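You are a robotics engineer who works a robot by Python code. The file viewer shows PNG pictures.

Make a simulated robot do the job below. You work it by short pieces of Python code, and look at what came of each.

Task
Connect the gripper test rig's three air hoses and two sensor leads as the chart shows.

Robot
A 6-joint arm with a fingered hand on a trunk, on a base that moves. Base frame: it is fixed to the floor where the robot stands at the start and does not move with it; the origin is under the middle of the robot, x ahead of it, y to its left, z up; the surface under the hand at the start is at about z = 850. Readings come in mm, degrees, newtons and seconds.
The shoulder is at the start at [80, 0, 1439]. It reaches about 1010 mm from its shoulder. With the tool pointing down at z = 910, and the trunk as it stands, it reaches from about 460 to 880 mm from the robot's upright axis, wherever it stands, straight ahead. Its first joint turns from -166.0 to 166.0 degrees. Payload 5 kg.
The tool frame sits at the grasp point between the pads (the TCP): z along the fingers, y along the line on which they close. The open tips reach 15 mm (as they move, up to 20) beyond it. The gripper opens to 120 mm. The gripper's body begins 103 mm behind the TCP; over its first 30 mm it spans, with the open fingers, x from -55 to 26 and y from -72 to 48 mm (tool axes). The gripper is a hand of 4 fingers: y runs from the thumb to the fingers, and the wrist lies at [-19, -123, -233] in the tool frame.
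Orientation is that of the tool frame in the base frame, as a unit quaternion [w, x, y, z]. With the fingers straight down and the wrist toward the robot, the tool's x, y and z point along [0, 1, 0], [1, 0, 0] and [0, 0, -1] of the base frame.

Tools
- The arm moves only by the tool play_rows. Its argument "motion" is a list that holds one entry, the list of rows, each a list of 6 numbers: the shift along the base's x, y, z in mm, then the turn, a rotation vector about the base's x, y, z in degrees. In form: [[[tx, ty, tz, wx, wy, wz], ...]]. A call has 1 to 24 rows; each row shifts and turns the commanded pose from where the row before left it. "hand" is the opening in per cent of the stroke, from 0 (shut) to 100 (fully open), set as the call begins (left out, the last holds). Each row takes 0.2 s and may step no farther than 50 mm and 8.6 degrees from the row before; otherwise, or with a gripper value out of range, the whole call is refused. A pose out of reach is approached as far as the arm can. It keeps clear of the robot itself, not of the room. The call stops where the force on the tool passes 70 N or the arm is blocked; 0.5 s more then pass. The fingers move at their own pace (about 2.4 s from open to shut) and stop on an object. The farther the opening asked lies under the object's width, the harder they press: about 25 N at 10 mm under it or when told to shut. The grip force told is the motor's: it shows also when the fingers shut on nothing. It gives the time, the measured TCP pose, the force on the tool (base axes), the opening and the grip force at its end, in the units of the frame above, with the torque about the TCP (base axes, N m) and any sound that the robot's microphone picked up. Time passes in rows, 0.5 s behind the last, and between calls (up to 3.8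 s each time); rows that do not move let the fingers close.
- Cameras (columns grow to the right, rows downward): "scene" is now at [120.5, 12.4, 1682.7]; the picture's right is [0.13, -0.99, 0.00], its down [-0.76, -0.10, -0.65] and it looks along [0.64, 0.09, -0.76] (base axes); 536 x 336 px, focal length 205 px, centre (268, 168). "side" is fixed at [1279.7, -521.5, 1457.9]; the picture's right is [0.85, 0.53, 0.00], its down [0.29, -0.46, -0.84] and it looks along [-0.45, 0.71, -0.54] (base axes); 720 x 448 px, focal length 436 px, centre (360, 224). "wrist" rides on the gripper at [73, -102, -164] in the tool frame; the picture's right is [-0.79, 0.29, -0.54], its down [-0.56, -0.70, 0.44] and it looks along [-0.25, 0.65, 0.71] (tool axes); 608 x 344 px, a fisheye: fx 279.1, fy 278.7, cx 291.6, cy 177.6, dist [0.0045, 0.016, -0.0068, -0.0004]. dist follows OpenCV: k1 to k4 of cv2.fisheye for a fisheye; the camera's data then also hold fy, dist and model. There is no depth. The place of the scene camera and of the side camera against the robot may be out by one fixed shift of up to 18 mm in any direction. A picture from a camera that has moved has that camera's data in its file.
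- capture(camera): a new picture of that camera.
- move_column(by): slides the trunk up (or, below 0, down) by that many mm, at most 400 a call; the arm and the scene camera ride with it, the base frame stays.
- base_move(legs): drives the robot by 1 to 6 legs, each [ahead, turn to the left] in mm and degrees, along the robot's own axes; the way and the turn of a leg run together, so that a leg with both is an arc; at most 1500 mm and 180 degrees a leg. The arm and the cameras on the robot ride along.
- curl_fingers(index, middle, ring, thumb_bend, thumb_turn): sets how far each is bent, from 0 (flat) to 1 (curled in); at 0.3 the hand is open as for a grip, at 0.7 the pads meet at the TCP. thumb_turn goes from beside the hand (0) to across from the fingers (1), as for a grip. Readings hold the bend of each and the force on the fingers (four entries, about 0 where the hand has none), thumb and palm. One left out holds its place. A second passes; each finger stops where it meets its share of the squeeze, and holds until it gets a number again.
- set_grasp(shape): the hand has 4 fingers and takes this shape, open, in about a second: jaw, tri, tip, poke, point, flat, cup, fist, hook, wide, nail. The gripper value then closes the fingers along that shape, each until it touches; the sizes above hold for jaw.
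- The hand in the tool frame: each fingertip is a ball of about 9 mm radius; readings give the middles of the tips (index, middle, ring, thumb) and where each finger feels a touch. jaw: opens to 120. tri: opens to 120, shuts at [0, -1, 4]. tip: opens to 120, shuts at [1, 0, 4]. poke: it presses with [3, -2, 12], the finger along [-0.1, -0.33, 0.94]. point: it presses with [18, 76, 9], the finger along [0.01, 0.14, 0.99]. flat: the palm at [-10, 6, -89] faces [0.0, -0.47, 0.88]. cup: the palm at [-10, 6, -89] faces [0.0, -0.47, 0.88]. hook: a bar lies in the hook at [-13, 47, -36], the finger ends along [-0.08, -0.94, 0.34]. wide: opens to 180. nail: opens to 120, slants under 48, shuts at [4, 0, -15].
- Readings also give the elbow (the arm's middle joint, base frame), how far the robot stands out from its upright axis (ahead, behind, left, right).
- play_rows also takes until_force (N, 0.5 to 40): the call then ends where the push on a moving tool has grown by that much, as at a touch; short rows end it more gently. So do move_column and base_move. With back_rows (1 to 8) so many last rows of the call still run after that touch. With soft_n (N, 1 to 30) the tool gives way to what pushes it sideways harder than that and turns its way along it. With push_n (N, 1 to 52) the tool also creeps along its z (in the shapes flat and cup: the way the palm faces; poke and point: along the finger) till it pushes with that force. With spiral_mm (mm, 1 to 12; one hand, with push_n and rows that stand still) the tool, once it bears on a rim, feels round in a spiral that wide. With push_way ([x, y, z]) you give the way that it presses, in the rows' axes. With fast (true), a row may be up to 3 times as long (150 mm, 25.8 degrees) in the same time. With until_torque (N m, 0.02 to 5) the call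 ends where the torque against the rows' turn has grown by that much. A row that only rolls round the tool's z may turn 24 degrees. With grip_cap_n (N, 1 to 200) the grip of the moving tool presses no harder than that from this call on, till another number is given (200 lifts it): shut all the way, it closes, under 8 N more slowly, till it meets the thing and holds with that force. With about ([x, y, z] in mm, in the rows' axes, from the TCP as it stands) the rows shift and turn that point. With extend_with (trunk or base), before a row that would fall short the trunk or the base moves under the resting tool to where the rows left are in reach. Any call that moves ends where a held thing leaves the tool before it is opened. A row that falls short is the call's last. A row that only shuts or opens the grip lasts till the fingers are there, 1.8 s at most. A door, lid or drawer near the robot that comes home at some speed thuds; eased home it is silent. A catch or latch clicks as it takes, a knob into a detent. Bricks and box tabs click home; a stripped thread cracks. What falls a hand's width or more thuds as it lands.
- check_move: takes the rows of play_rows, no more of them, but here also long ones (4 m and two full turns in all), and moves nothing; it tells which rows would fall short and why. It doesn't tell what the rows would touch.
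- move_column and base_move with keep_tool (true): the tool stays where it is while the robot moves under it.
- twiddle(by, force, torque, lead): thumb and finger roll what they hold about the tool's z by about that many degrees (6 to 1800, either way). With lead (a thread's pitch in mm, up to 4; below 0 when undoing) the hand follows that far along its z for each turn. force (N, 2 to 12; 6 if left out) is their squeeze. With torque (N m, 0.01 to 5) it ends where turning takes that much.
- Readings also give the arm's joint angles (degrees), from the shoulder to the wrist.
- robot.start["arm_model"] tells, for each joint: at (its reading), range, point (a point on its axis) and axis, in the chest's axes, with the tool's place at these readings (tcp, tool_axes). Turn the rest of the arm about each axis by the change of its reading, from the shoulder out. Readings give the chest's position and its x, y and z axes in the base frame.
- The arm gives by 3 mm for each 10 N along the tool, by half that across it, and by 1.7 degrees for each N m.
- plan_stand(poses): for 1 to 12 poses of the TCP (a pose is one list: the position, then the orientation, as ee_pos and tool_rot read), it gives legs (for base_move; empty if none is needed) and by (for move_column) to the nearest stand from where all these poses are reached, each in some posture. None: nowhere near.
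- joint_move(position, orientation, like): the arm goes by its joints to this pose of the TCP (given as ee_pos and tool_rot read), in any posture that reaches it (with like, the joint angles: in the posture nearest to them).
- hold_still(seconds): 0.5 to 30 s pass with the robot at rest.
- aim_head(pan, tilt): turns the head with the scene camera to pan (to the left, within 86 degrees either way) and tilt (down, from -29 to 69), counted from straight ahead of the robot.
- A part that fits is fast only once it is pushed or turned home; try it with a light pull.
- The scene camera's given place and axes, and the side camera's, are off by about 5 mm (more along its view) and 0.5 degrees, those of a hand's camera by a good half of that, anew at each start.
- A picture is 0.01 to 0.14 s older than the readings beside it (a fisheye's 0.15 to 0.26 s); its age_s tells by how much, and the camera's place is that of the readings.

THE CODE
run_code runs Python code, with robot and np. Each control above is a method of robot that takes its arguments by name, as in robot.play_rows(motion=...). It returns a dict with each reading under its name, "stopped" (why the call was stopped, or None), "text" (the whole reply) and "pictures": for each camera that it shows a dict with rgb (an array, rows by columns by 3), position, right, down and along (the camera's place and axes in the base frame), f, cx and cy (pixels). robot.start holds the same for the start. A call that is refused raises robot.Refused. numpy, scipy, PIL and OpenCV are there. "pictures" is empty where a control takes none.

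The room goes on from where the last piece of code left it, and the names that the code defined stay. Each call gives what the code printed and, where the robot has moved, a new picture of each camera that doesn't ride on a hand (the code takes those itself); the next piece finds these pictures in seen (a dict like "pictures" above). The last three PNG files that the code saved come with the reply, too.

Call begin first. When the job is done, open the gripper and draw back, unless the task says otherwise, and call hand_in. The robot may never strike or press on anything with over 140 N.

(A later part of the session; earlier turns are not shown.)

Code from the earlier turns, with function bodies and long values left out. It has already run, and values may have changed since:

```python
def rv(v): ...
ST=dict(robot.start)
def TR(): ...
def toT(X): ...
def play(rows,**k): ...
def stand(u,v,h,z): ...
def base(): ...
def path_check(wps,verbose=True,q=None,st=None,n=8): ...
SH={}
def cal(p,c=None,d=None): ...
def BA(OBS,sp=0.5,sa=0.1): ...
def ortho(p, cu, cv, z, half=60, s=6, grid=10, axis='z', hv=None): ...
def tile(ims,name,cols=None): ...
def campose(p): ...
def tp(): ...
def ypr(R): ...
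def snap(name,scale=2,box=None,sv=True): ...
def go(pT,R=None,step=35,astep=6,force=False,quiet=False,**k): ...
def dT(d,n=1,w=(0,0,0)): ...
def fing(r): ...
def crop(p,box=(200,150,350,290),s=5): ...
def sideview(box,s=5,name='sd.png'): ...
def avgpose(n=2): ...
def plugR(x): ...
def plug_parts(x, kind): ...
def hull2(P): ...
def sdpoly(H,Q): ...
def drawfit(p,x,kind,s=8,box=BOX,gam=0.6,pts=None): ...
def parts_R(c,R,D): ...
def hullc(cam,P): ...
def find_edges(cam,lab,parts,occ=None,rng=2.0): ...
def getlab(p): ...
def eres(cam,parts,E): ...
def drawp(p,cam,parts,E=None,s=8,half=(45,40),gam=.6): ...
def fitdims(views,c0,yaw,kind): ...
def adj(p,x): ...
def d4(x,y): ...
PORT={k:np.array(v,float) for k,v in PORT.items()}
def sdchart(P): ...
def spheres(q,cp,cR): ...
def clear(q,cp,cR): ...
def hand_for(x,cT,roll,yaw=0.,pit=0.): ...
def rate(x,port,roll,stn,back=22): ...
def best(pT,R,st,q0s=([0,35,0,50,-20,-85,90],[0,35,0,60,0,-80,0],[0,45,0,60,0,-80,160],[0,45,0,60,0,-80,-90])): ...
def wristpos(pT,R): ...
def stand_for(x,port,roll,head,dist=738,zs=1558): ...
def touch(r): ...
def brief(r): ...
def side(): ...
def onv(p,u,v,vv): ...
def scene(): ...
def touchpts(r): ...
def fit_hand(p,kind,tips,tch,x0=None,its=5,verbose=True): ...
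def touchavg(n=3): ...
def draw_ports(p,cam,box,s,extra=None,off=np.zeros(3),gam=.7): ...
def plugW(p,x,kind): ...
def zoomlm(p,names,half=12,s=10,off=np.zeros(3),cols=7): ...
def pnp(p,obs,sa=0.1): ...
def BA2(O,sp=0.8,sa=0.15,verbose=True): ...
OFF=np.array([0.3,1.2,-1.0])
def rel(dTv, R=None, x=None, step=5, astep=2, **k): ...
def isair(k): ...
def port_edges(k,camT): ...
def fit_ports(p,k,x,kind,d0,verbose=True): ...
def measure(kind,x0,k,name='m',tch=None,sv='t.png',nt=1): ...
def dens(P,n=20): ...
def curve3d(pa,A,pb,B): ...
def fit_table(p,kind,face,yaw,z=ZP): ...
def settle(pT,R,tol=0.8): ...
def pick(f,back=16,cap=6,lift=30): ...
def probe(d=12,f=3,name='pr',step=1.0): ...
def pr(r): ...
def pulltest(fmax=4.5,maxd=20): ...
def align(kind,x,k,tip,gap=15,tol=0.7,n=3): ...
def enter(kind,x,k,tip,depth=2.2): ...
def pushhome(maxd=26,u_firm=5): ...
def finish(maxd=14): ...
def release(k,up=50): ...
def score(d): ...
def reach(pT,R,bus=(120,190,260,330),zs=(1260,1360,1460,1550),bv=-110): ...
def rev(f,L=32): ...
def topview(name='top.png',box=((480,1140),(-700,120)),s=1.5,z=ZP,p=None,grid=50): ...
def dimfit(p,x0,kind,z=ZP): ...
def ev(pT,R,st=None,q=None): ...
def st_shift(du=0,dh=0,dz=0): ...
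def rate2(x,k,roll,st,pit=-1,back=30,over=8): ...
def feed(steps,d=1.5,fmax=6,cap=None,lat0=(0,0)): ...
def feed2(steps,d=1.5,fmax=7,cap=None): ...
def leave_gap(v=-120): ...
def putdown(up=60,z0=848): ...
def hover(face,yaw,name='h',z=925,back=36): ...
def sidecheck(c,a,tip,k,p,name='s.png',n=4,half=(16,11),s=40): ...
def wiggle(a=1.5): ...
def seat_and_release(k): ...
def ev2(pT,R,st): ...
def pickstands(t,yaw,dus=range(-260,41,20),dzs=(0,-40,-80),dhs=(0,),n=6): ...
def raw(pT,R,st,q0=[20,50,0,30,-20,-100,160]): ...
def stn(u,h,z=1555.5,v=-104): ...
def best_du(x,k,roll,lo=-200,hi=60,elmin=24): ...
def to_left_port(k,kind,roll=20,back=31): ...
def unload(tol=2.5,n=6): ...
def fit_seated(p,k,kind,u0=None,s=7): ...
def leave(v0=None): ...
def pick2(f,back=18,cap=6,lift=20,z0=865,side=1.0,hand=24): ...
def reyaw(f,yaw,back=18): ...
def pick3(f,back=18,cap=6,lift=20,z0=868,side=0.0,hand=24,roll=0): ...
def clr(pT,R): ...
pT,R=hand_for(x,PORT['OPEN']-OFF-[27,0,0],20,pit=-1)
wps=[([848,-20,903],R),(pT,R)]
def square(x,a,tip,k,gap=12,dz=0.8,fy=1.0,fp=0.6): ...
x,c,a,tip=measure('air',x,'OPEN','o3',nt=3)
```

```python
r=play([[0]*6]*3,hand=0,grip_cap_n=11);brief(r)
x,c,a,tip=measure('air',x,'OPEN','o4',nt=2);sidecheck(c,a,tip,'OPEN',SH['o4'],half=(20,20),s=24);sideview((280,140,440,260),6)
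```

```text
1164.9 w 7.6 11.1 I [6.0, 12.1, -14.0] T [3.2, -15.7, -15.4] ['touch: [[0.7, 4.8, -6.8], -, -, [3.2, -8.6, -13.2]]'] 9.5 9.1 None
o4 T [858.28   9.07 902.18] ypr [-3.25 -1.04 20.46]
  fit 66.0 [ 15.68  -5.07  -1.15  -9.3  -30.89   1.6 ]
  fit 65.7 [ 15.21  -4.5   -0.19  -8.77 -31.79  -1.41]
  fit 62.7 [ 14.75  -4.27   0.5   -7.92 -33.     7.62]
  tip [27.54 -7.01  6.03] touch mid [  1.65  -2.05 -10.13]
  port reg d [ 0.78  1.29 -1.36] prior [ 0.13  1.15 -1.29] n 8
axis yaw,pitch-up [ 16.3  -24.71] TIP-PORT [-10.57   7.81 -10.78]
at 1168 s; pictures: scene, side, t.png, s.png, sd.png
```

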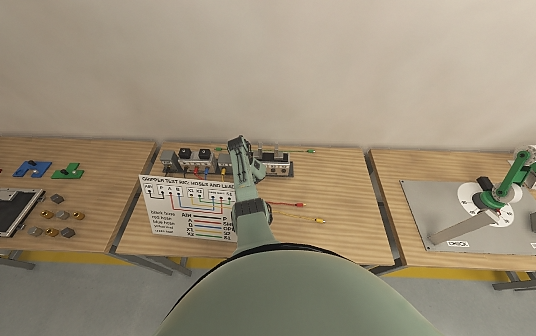

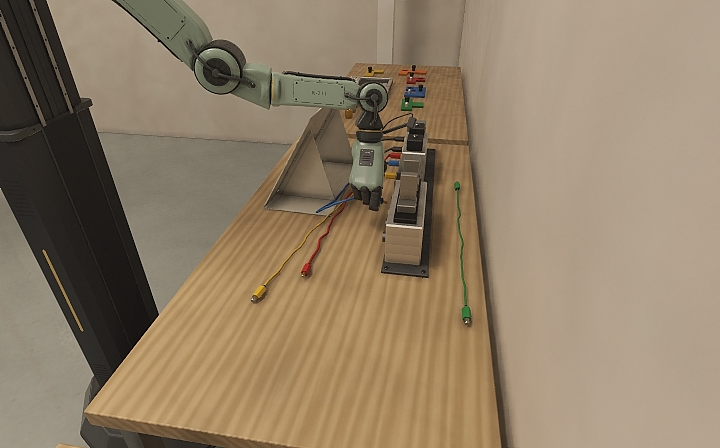

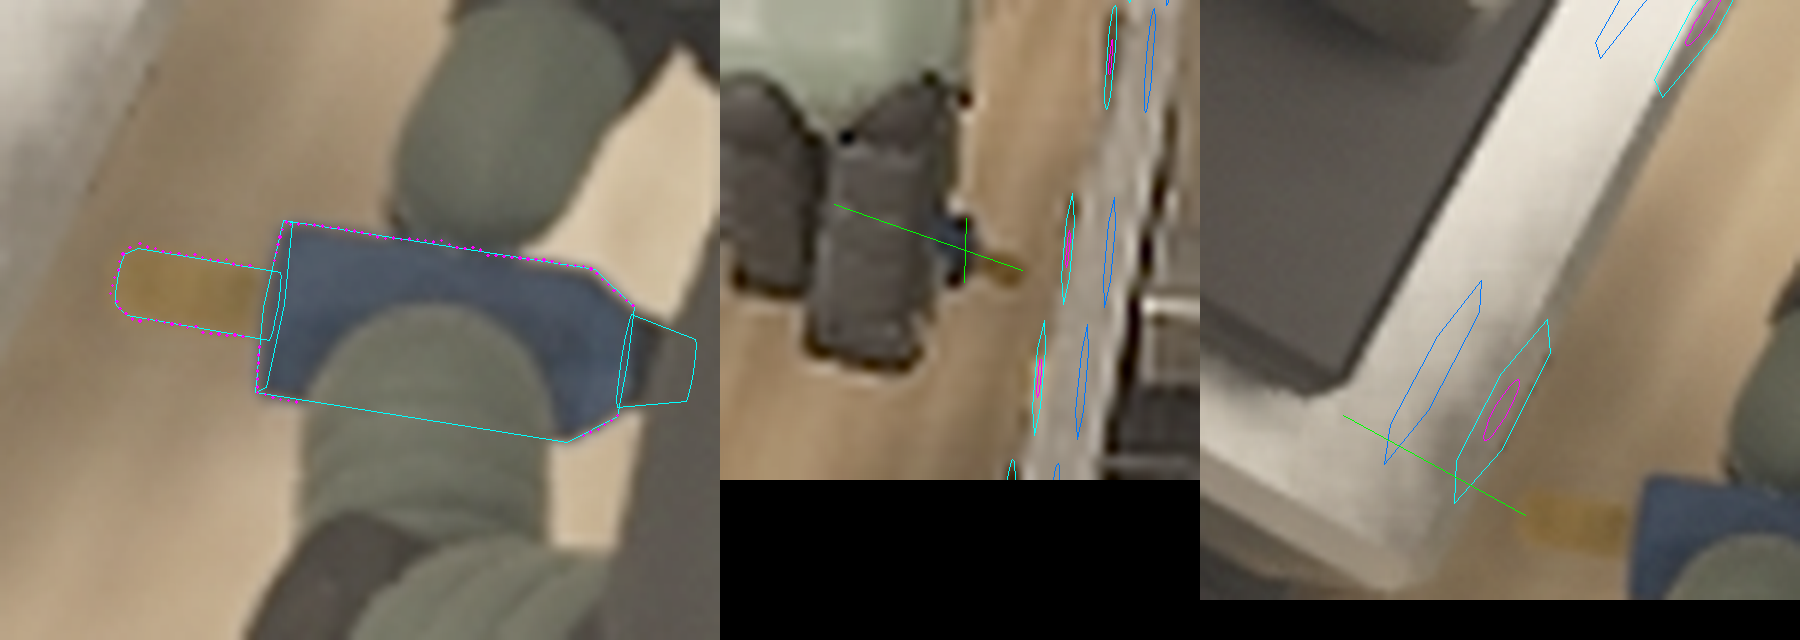

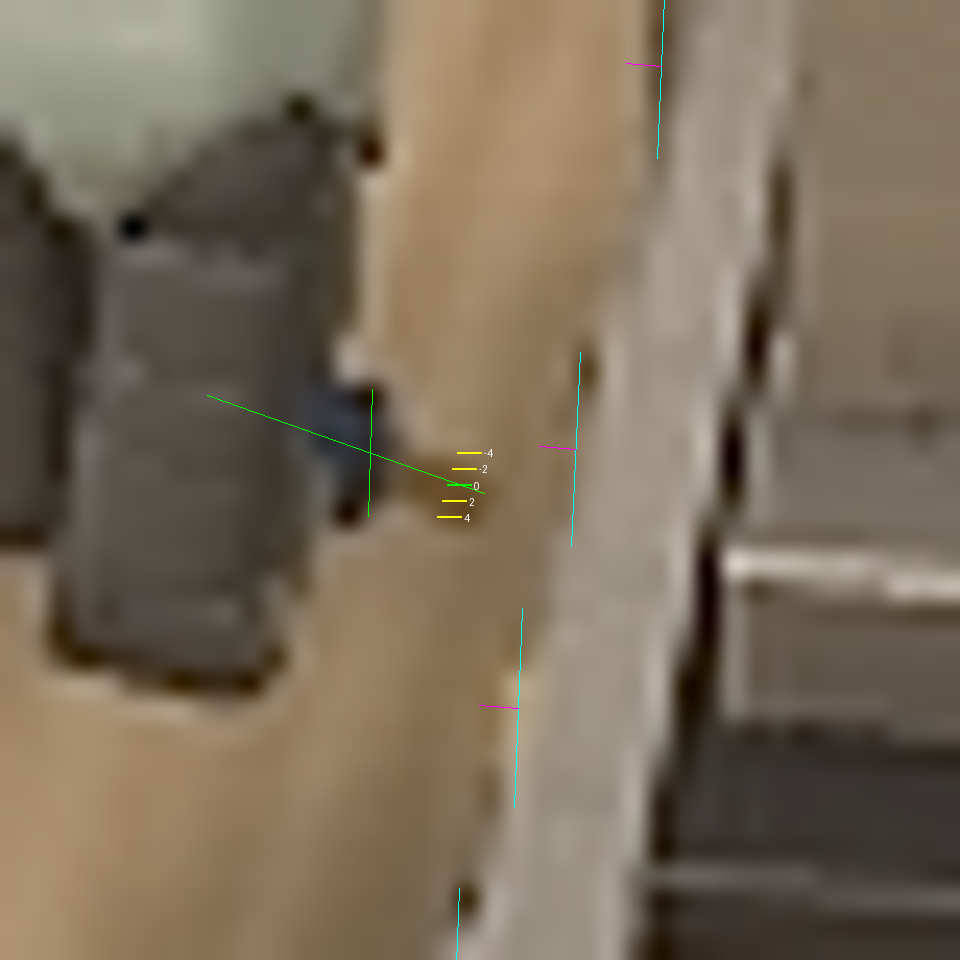

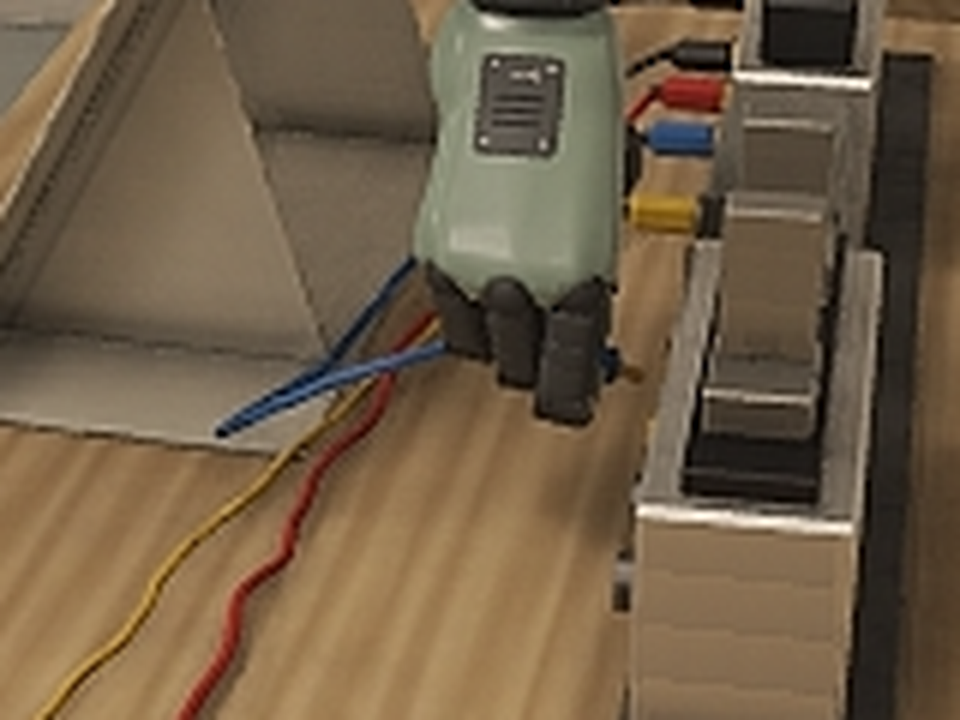

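```python
print(clr(toT(tp()[0])+PORT['OPEN']+[3.5,0,19]-tip,tp()[1]))
e=PORT['OPEN']+[3.5,0,19]-tip;print(e)
r=play(dT([0,e[1],e[2]],10)+[[0]*6]);pr(r)
r=play(dT([e[0],0,0],8)+[[0]*6]*2);pr(r)
x,c,a,tip=measure('air',x,'OPEN','o5',nt=1);sidecheck(c,a,tip,'OPEN',SH['o5'],half=(20,20),s=24)
```

```text
[('index', [879.0, -69.0, 962.0], 13, 13), ('index', [879.0, -69.0, 962.0], 11, 15), ('index', [879.0, -54.0, 954.0], 11, 15), ('index', [879.0, -39.0, 946.0], 11, 15)]
[14.07 -7.81 29.78]
u 857.3 F [ 0.49 -0.64 -0.7 ] w 7.5 10.8 ff [9.6, 0.1, 0.0, 0.1, 9.2, 0.1] ['touch: [[0.4, 4.3, -7.2], -, -, [2.8, -8.9, -13.4]]']
u 871.7 F [ 0.05 -0.58 -0.24] w 8.1 11.3 ff [10.6, 0.0, 0.1, 0.0, 10.2, 0.1] ['touch: [[-1.0, 4.9, -7.8], -, -, [2.8, -9.2, -13.7]]']
o5 T [871.36   3.49 931.29] ypr [-3.22 -1.05 20.42]
  fit 69.1 [ 15.03  -3.2   -0.42  -1.77 -35.18   0.13]
  fit 69.0 [ 15.75  -3.83  -1.38  -3.87 -32.24  -0.64]
  fit 68.3 [ 15.3   -3.17  -0.35  -3.22 -32.89  -4.07]
  tip [26.46 -3.55  7.65] touch mid [  0.93  -2.18 -10.77]
  port reg d [ 2.05  0.35 -1.81] prior [ 0.42  0.3  -1.64] n 5
axis yaw,pitch-up [ 11.63 -31.13] TIP-PORT [ 2.57 -1.3  15.13]
at 1174 s; pictures: scene, side, t.png, s.png
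```

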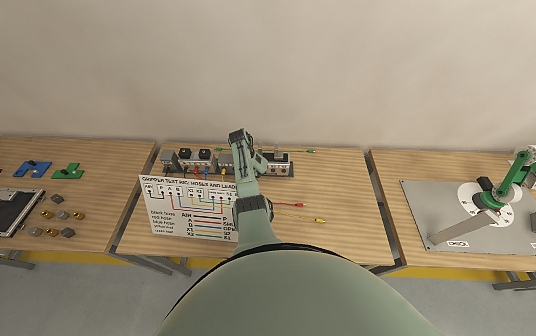

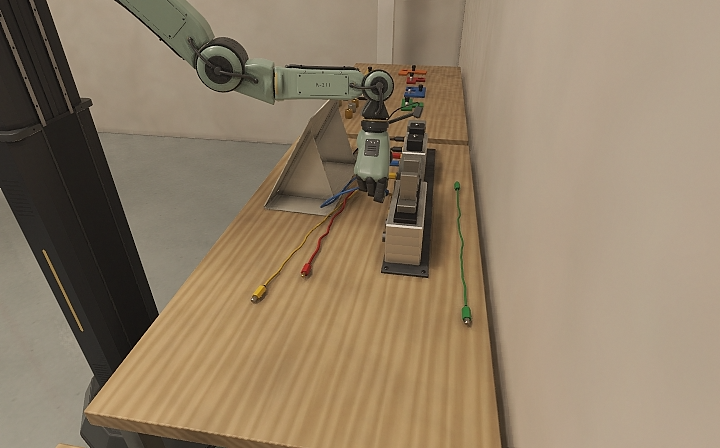

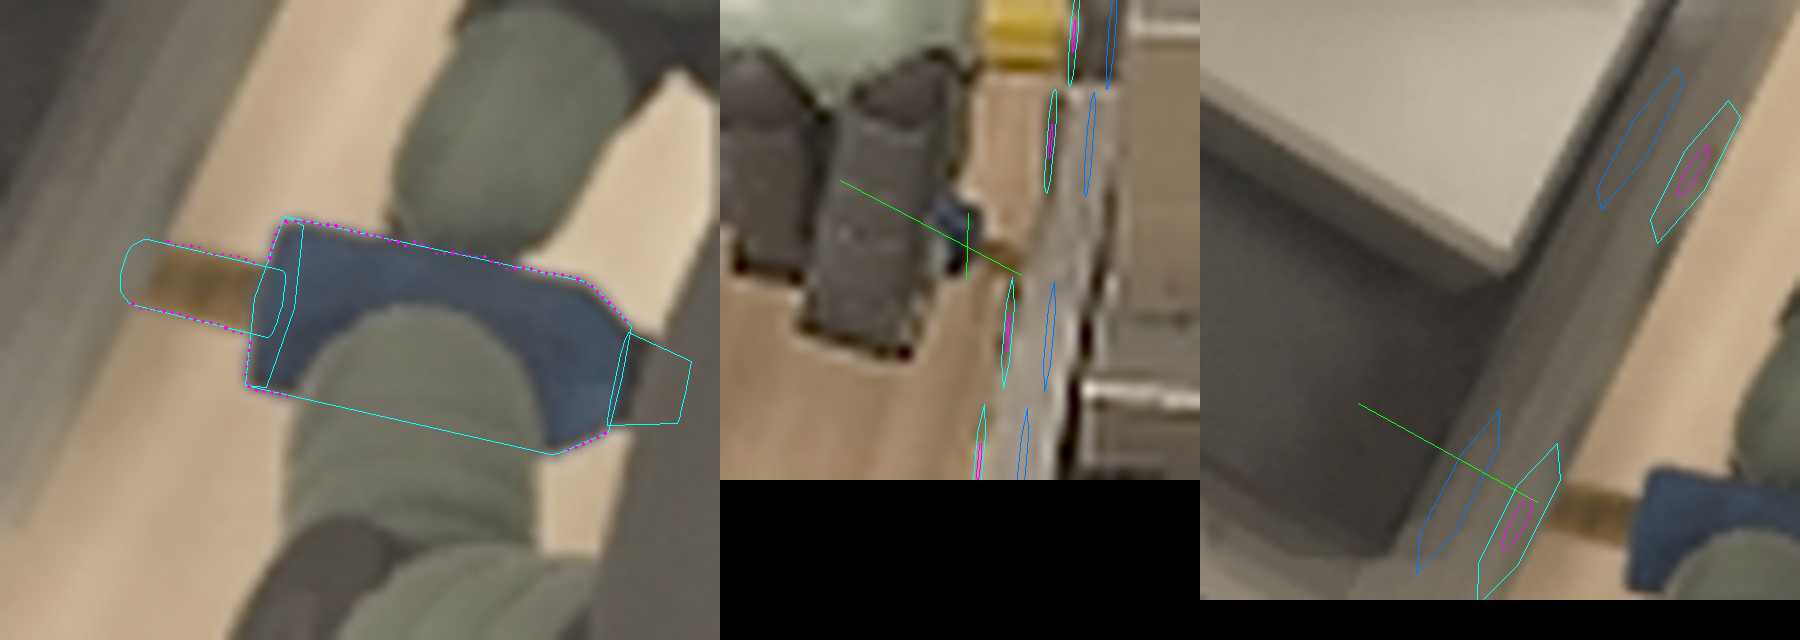

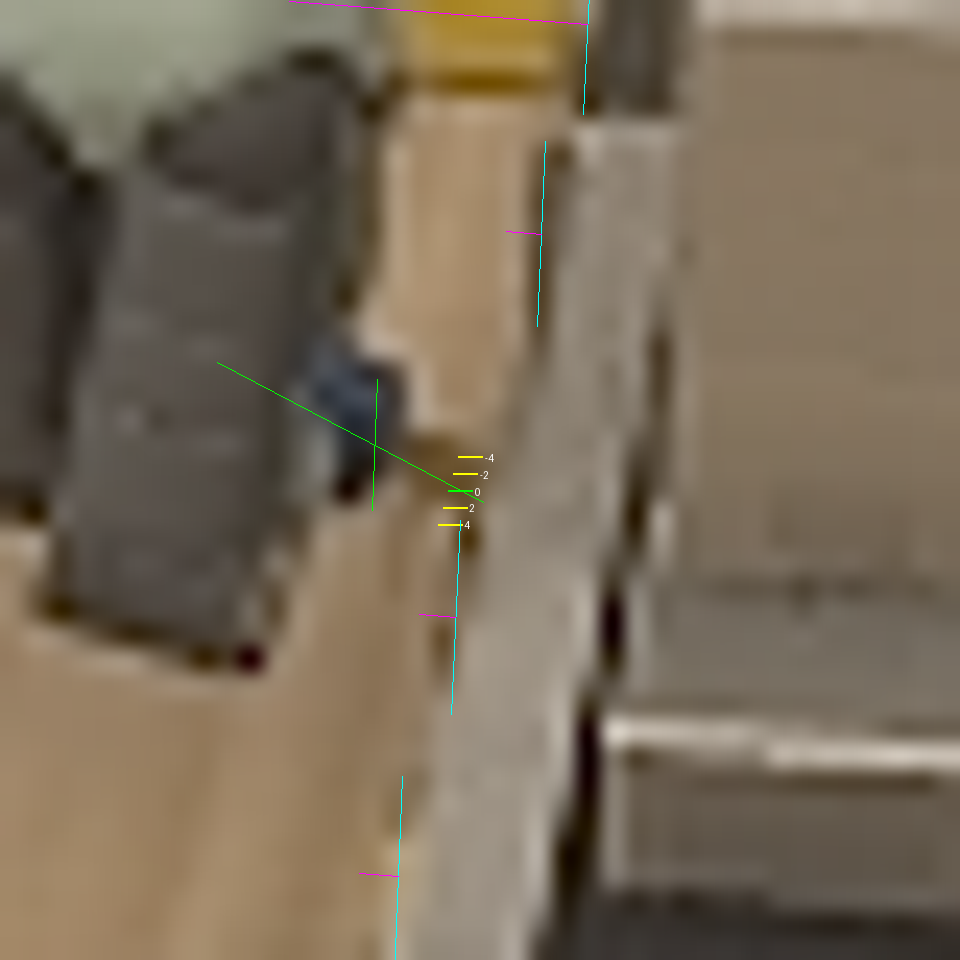

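```python
ims=[]
for i in range(8):
    r=play(dT([0,0.5 if i>0 else 0,-2.3],2)+[[0]*6]*3);m=pr(r)
    ims.append(crop(robot.capture(camera='wrist')['pictures']['wrist'],(230,170,330,270),4))
    if abs(m[2])>5 or abs(m[0])>4: break
tile(ims,'t3.png',4)
x,c,a,tip=measure('air',x*[1,1,1,1,.3,1]+[0,0,-5,0,0,0],'OPEN','o6',nt=1);sidecheck(c,a,tip,'OPEN',SH['o6'],half=(20,20),s=24)
```

```text
u 871.7 F [-0.04  0.05 -0.21] w 8.6 10.9 ff [10.8, 0.0, 0.0, 0.1, 10.2, 0.0] ['touch: [[-1.3, 4.8, -8.0], -, -, [3.5, -8.9, -14.1]]']
u 872.3 F [ 0.37 -0.03  0.  ] w 8.6 10.6 ff [10.5, 0.0, 0.1, 0.1, 10.3, 0.0] ['touch: [[-0.8, 5.7, -8.3], -, -, [3.2, -8.3, -13.7]]']
u 871.9 F [-0.35 -0.29  0.65] w 7.6 11.4 ff [10.5, 0.0, 0.0, 0.0, 10.7, 0.0] ['touch: [[-1.2, 5.1, -7.7], -, -, [2.6, -9.1, -12.6]]']
u 872.8 F [0.26 0.07 0.72] w 7.2 10.9 ff [10.4, 0.0, 0.1, 0.0, 10.7, 0.1] ['touch: [[0.4, 4.8, -8.0], -, -, [1.1, -10.1, -13.8]]']
u 872.0 F [ 0.02 -0.02  0.78] w 7.9 10.4 ff [10.3, 0.0, 0.0, 0.0, 10.0, 0.0] ['touch: [[1.0, 4.7, -8.0], -, -, [2.9, -8.2, -12.6]]']
u 872.4 F [-0.72 -0.31  1.68] w 8.0 10.6 ff [10.6, 0.0, 0.0, 0.0, 10.9, 0.0] ['touch: [[0.5, 4.6, -7.8], -, -, [3.2, -10.4, -12.1]]']
u 872.2 F [-0.57  0.53  1.37] w 8.4 11.3 ff [10.1, 0.1, 0.0, 0.1, 11.0, 0.0] ['touch: [[1.5, 4.6, -9.0], -, -, [3.5, -9.2, -12.6]]']
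u 872.0 F [-1.3  -0.81  2.69] w 8.5 11.1 ff [12.1, 0.1, 0.1, 0.1, 12.2, 0.1] ['touch: [[1.3, 6.5, -8.9], -, -, [2.2, -9.2, -12.0]]']
o6 T [872.66   6.33 915.62] ypr [-3.26 -1.16 20.33]
  fit 62.1 [17.5  -3.63 -7.35 -5.73 -3.76 -3.88]
  fit 62.1 [17.52 -3.64 -7.36 -5.64 -3.93 -3.87]
  fit 61.7 [17.49 -3.64 -7.39 -5.79 -3.64 -3.89]
  tip [31.4  -5.02 -6.43] touch mid [  2.1   -1.42 -10.82]
  few port edges
  port reg d [-0.04  0.91 -1.51] prior [-0.04  0.91 -1.51] n 0
axis yaw,pitch-up [ 3.01 -0.46] TIP-PORT [ 6.24 -1.76 13.61]
at 1184 s; pictures: scene, side, t3.png, t.png, s.png
```

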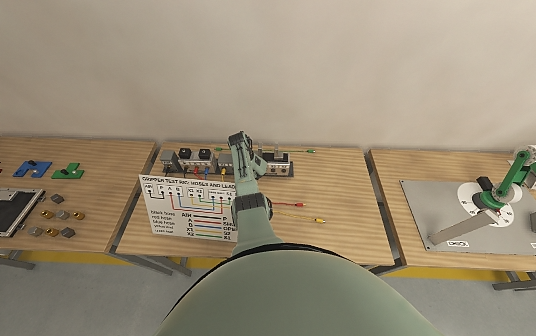

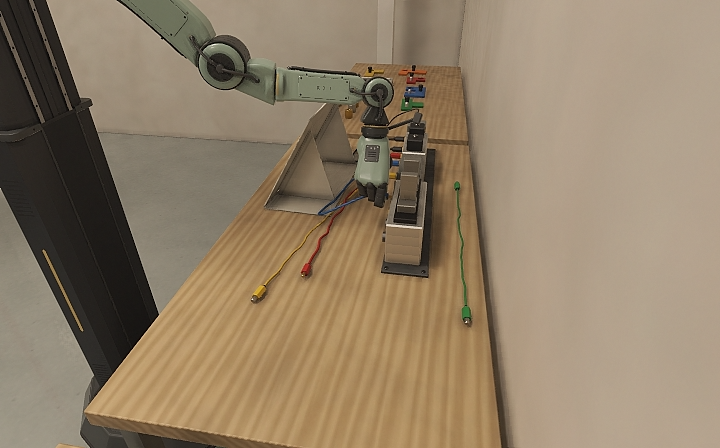

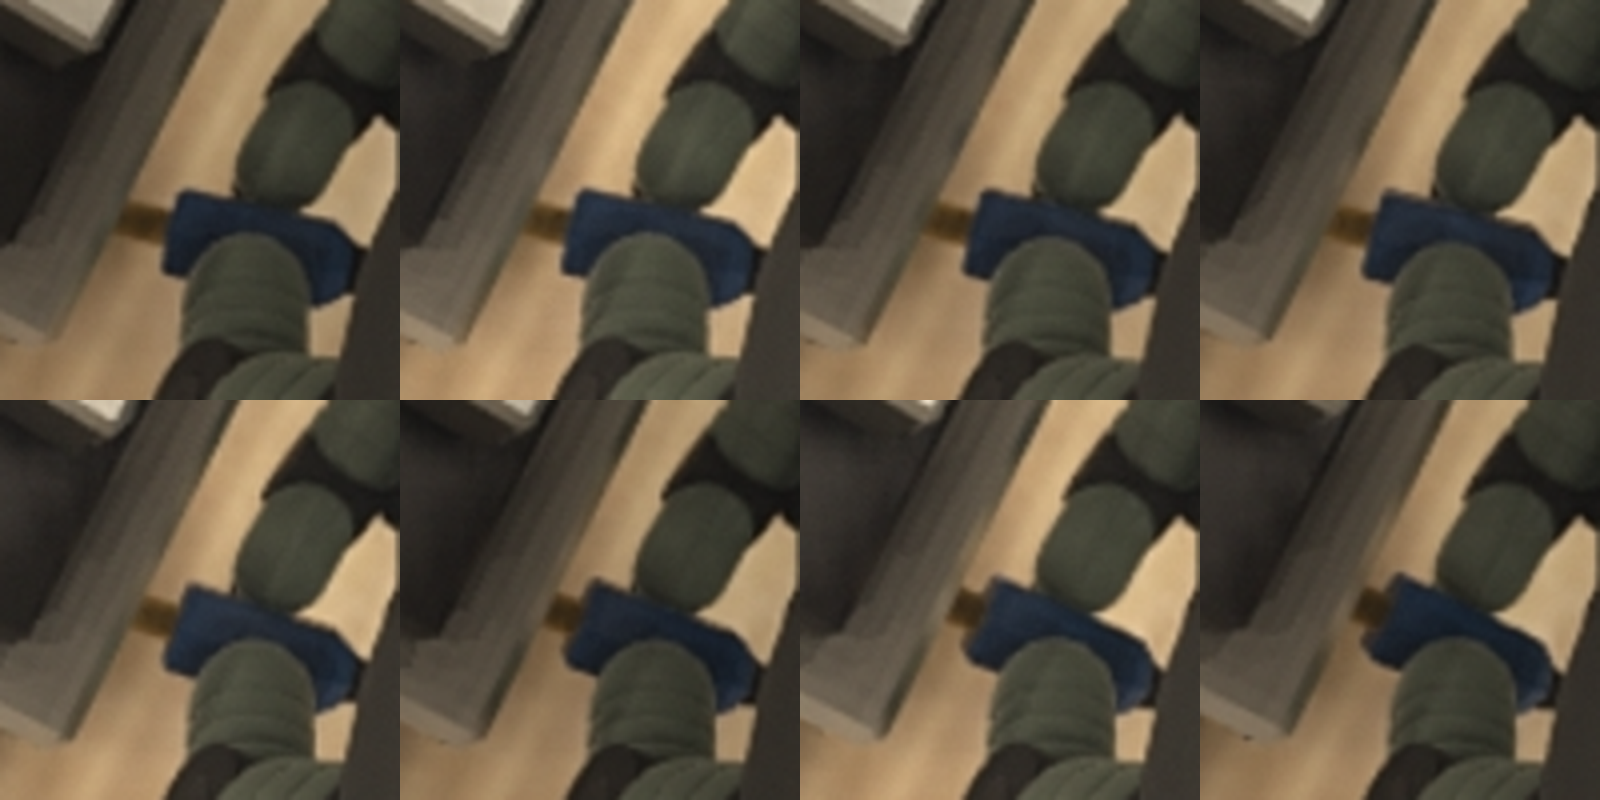

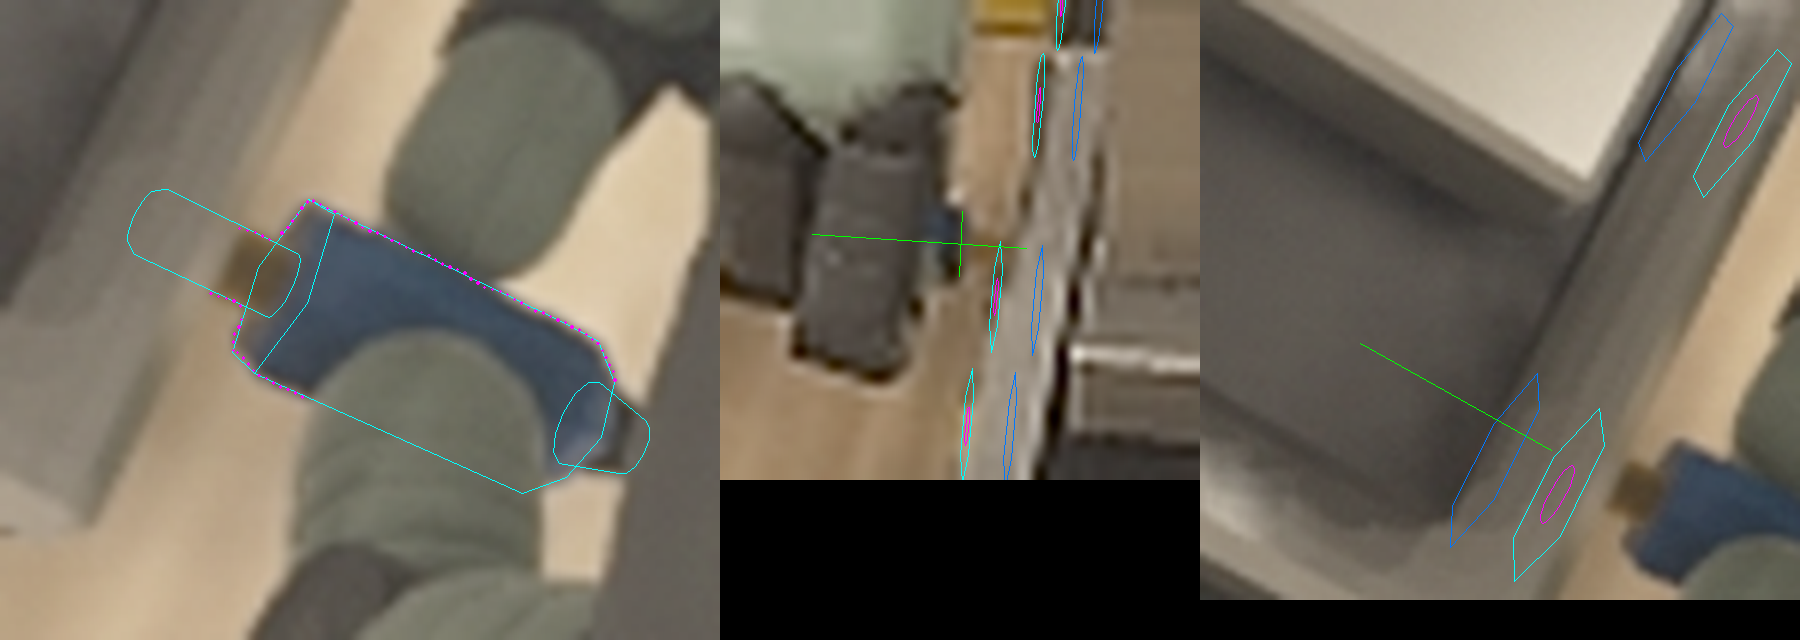

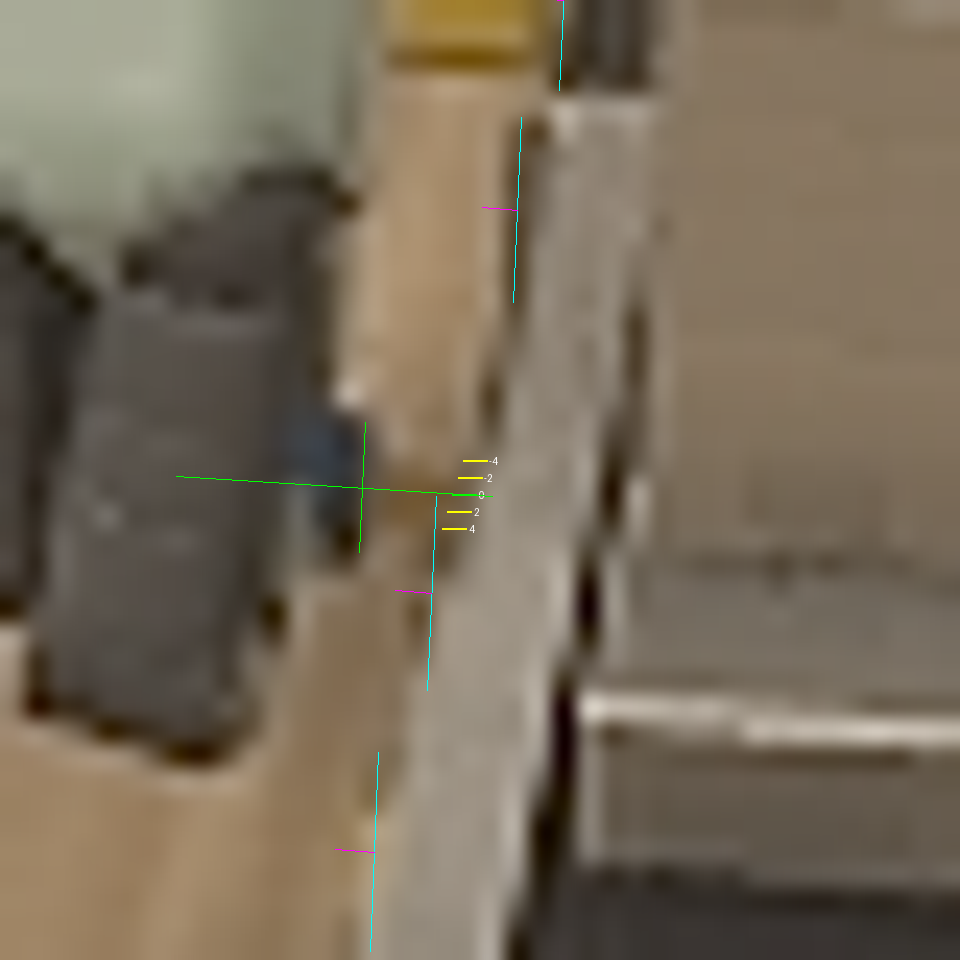

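```python
r=play(dT([-1,0,-1.5],2)+[[0]*6]*3);m=pr(r)
r=play(dT([-1,0,4],2)+dT([-10,0,0],4)+dT([0,1.5,-16],6)+[[0]*6]*2);m=pr(r)
x,c,a,tip=measure('air',x,'OPEN','o7',nt=1);sidecheck(c,a,tip,'OPEN',SH['o7'],half=(20,20),s=24)
```

```text
u 872.1 F [-0.15  0.16  3.35] w 8.5 11.0 ff [11.3, 0.1, 0.0, 0.0, 13.0, 0.0] ['touch: [[1.9, 4.8, -10.0], -, -, [3.0, -9.2, -12.6]]']
u 858.8 F [ 0.38 -0.28 -0.09] w 7.5 11.0 ff [9.3, 0.0, 0.0, 0.0, 9.0, 0.1] ['touch: [[0.0, 5.1, -7.9], -, -, [3.9, -9.4, -12.2]]']
o7 T [859.45   8.72 898.89] ypr [-3.34 -0.96 20.44]
  fit 64.9 [ 17.91  -1.85  -2.89   2.65 -18.01   2.26]
  fit 62.5 [ 18.05  -1.73  -3.19   2.44 -18.12  -5.43]
  fit 62.4 [ 18.06  -1.72  -3.17   2.43 -18.13  -5.38]
  tip [31.21 -1.24  1.44] touch mid [ 2.05 -1.72 -9.9 ]
  port reg d [ 0.64 -0.25 -1.15] prior [-0.09 -0.29 -1.04] n 4
axis yaw,pitch-up [  0.32 -16.87] TIP-PORT [ -6.37  -1.34 -11.57]
at 1194 s; pictures: scene, side, t.png, s.png
```

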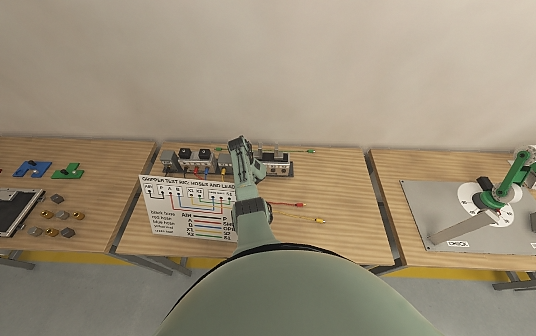

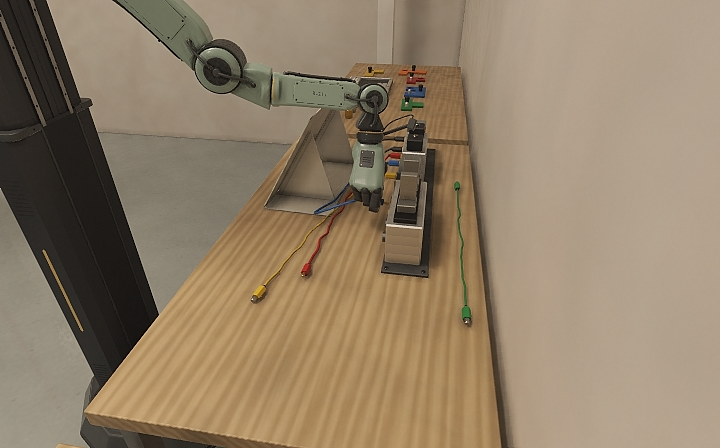

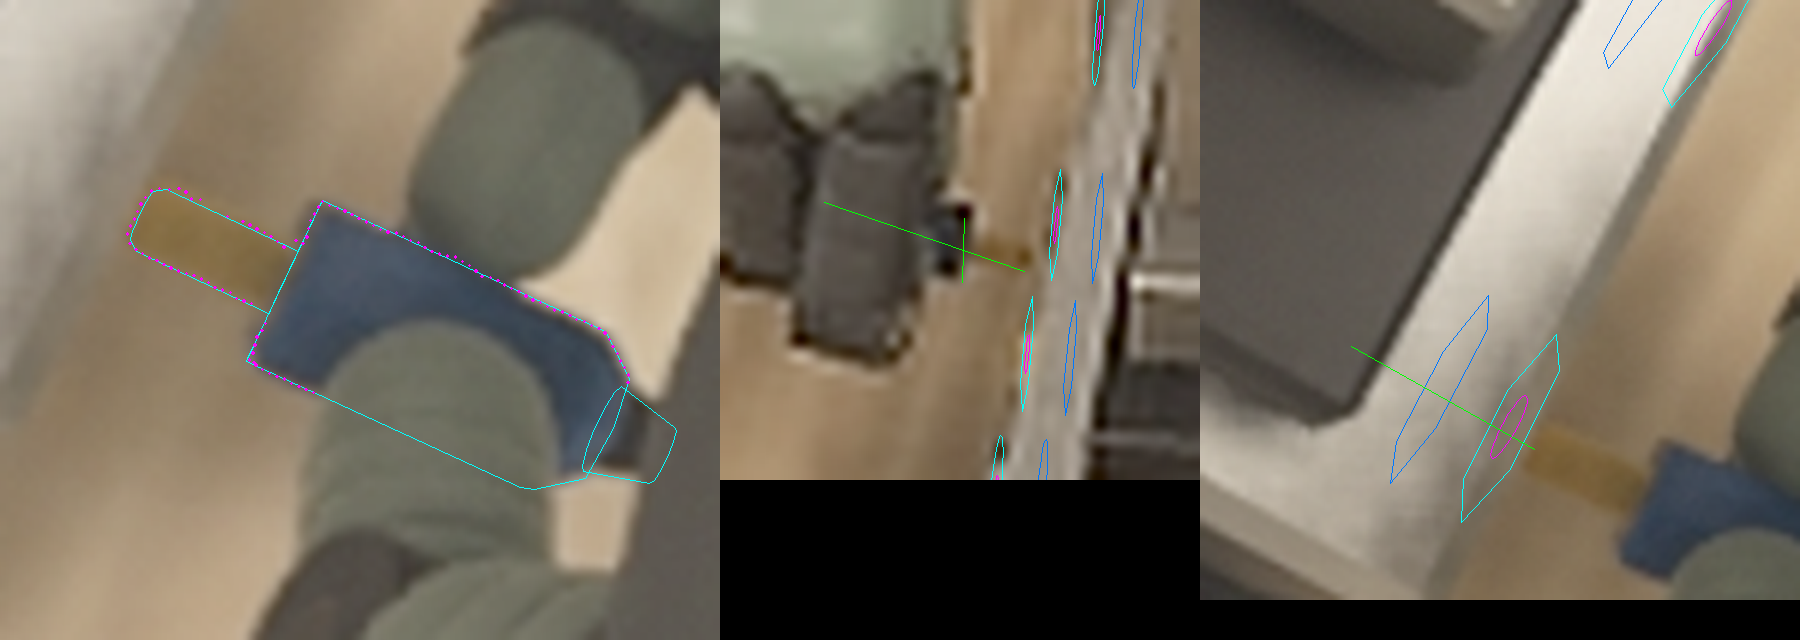

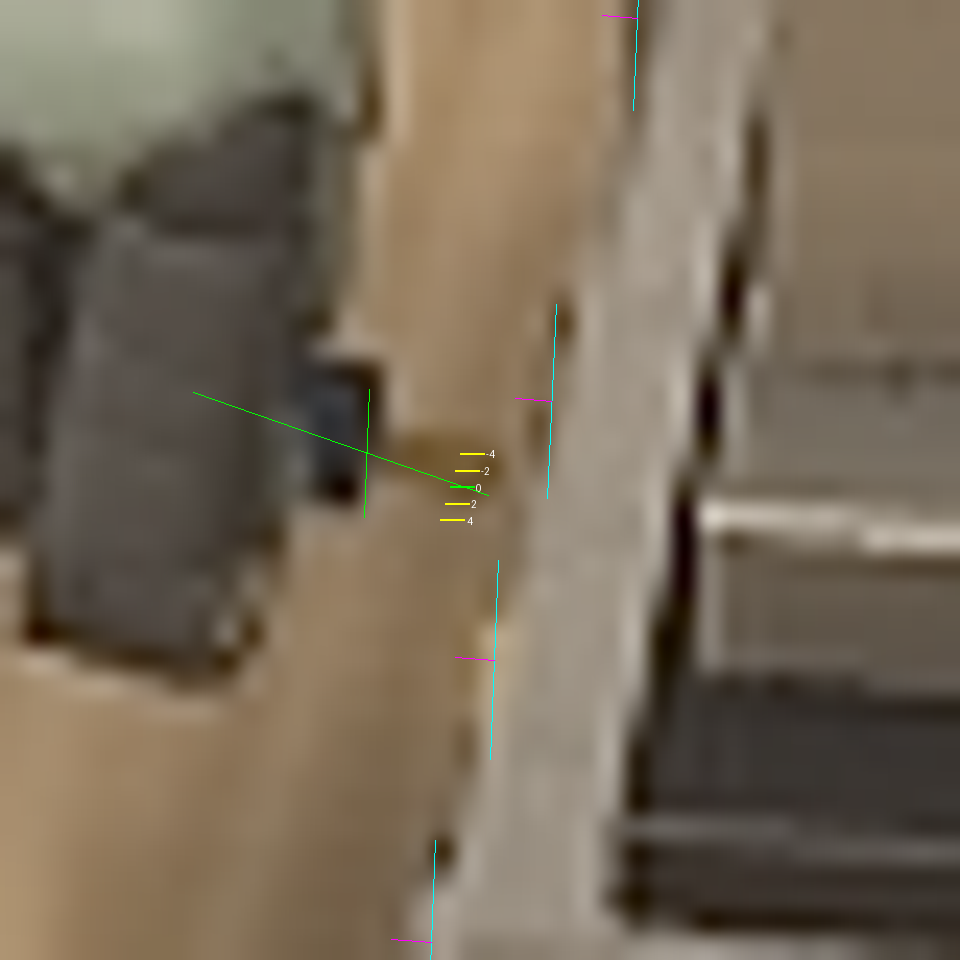

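```python
cam=toT(cal(SH['o7'])['position']);ry=(tip-cam)/np.linalg.norm(tip-cam);t2=tip-3.3*ry;print(ry,t2-PORT['OPEN'])
e=PORT['OPEN']+[-5,0,0.3]-t2
r=play(dT(e,4)+[[0]*6]*2);m=pr(r)
x,c,a,tip=measure('air',np.array([18.5,-2.5,-6,0,-9,0]),'OPEN','o8',nt=1);sidecheck(c,a,tip,'OPEN',SH['o8'],half=(14,14),s=34,n=6)
```

```text
[-0.21 -0.18 -0.96] [-5.67 -0.74 -8.4 ]
u 861.5 F [ 0.2  -0.41  0.17] w 7.4 10.9 ff [9.6, 0.1, 0.0, 0.0, 9.1, 0.0] ['touch: [[0.8, 5.7, -6.2], -, -, [3.1, -9.9, -12.6]]']
o8 T [861.33   7.13 908.26] ypr [-3.26 -1.01 20.4 ]
  fit 63.6 [ 17.17  -3.8   -3.11  -5.98 -17.83  -1.63]
  fit 63.4 [ 17.17  -3.78  -3.09  -5.89 -17.93  -1.61]
  fit 62.6 [ 17.48  -3.82  -3.01  -4.33 -20.59  -1.77]
  tip [30.43 -5.19  1.18] touch mid [  2.    -1.38 -10.22]
  port reg d [ 0.97  0.81 -0.59] prior [ 0.38  0.67 -0.53] n 6
axis yaw,pitch-up [  8.25 -13.7 ] TIP-PORT [-4.73  1.82 -0.  ]
at 1200 s; pictures: scene, side, t.png, s.png
```

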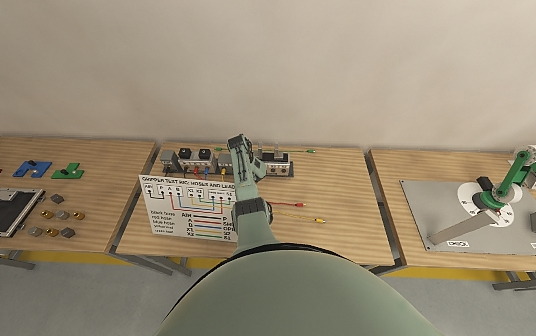

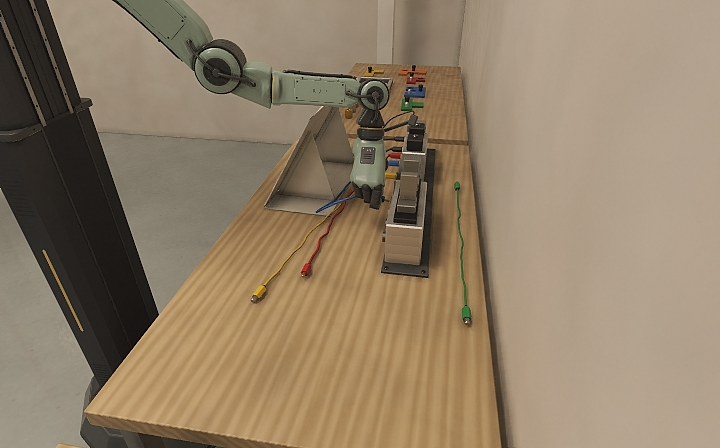

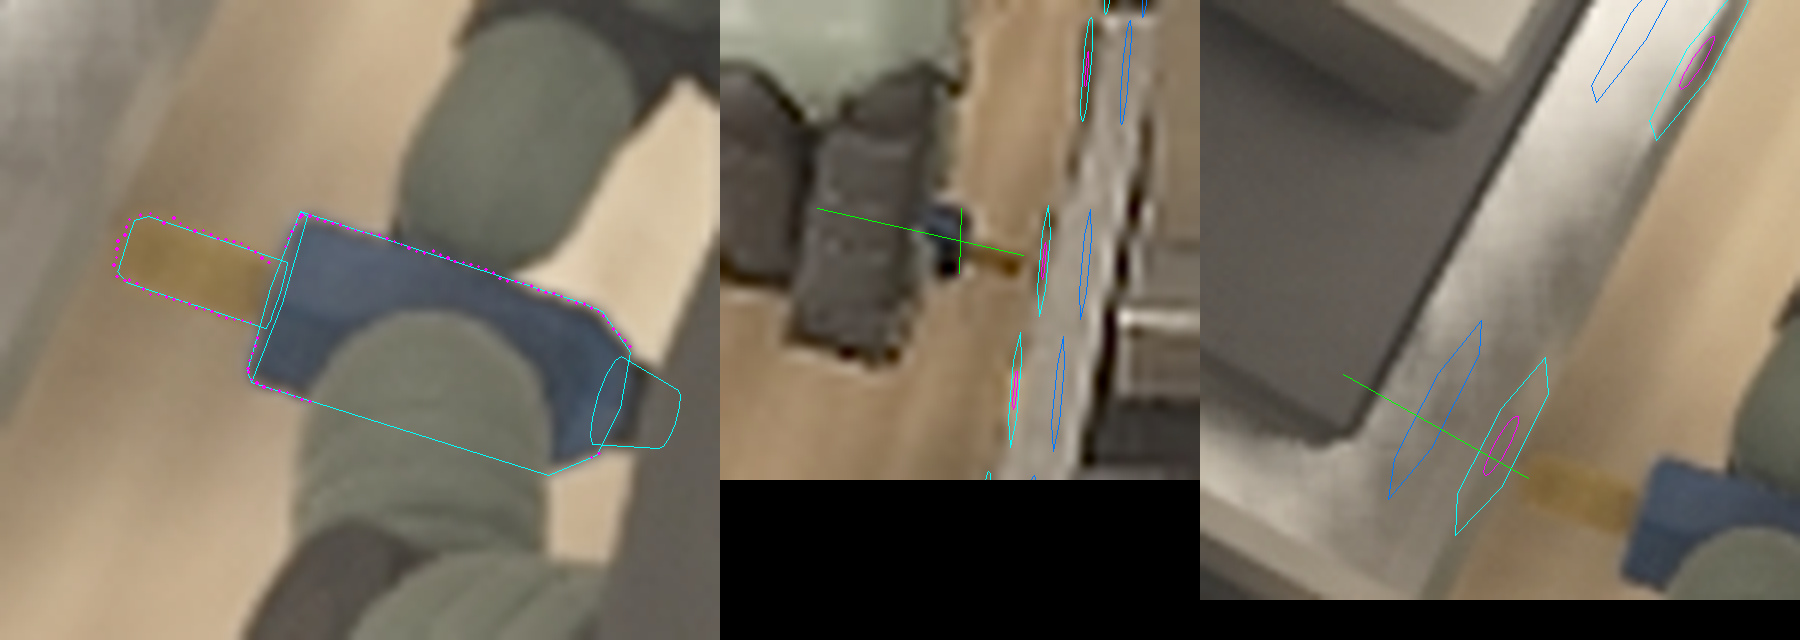

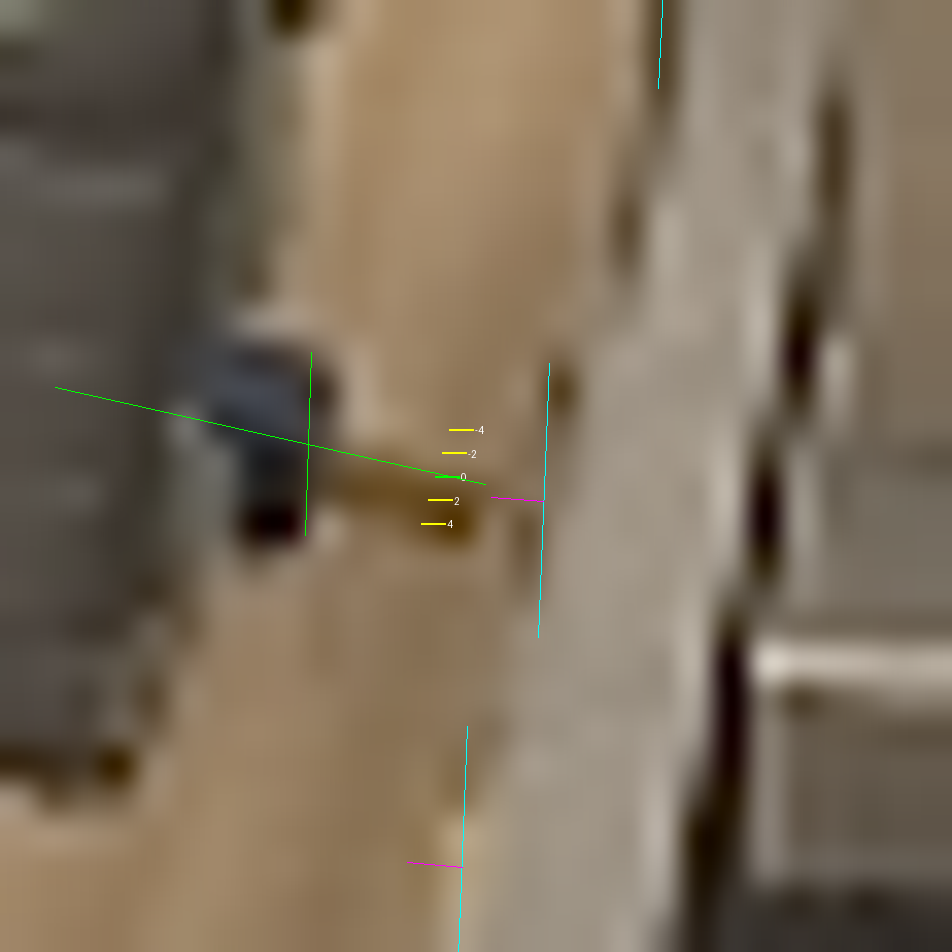

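```python
x,c,a,tip=measure('air',x,'OPEN','o9',nt=1)
cam=toT(cal(SH['o9'])['position']);ry=(tip-cam)/np.linalg.norm(tip-cam)
# depth along the ray from the pinch point: the axis runs through the middle of the two touches
t2=tip+1.5*ry;print(t2-PORT['OPEN'])
e=PORT['OPEN']+[-3,0,0.5]-t2
r=play(dT(e,2)+dT([5.5,0,-0.6],4)+[[0]*6]*2);m=pr(r)
x,c,a,tip=measure('air',x,'OPEN','o10',nt=1,sv='t2.png');sidecheck(c,a,tip,'OPEN',SH['o10'],half=(14,14),s=34,n=4);print('pinch - port',c-a*(x[0]-2)-PORT['OPEN'])
```

```text
o9 T [861.35   7.14 908.25] ypr [-3.26 -1.01 20.4 ]
  fit 63.4 [ 17.18  -3.88  -3.28  -6.13 -17.33  -1.61]
  fit 60.9 [ 16.85  -3.82  -2.72  -6.6  -16.33   5.53]
  fit 59.6 [ 16.97  -3.97  -2.97  -6.5  -16.43   5.28]
  tip [30.47 -5.31  0.9 ] touch mid [ 2.   -1.65 -9.97]
  port reg d [ 0.96  0.81 -0.59] prior [ 0.38  0.67 -0.52] n 6
axis yaw,pitch-up [  8.2  -13.18] TIP-PORT [-4.69  1.84  0.3 ]
[-5.02  1.6  -1.14]
u 869.3 F [-0.49  0.06 -0.66] w 7.5 11.4 ff [10.1, 0.0, 0.0, 0.1, 8.6, 0.1] ['touch: [[2.5, 5.8, -7.3], -, -, [2.5, -8.7, -13.0]]']
o10 T [869.2    6.51 911.21] ypr [-3.32 -1.01 20.45]
  fit 58.6 [ 16.72  -4.45  -2.64  -7.92 -17.55   5.76]
  fit 58.0 [ 16.95  -4.24  -2.71  -7.03 -19.24  -1.11]
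  fit 57.4 [ 15.66  -2.78   0.    -1.58 -27.94   4.3 ]
  tip [29.94 -6.29  1.58] touch mid [  2.3   -1.85 -10.62]
  few port edges
  port reg d [ 0.43 -0.12 -1.56] prior [ 0.43 -0.12 -1.56] n 0
axis yaw,pitch-up [  9.87 -12.77] TIP-PORT [2.19 1.44 2.  ]
pinch - port [-25.41  -3.37   8.34]
at 1204 s; pictures: scene, side, t.png, t2.png, s.png
```

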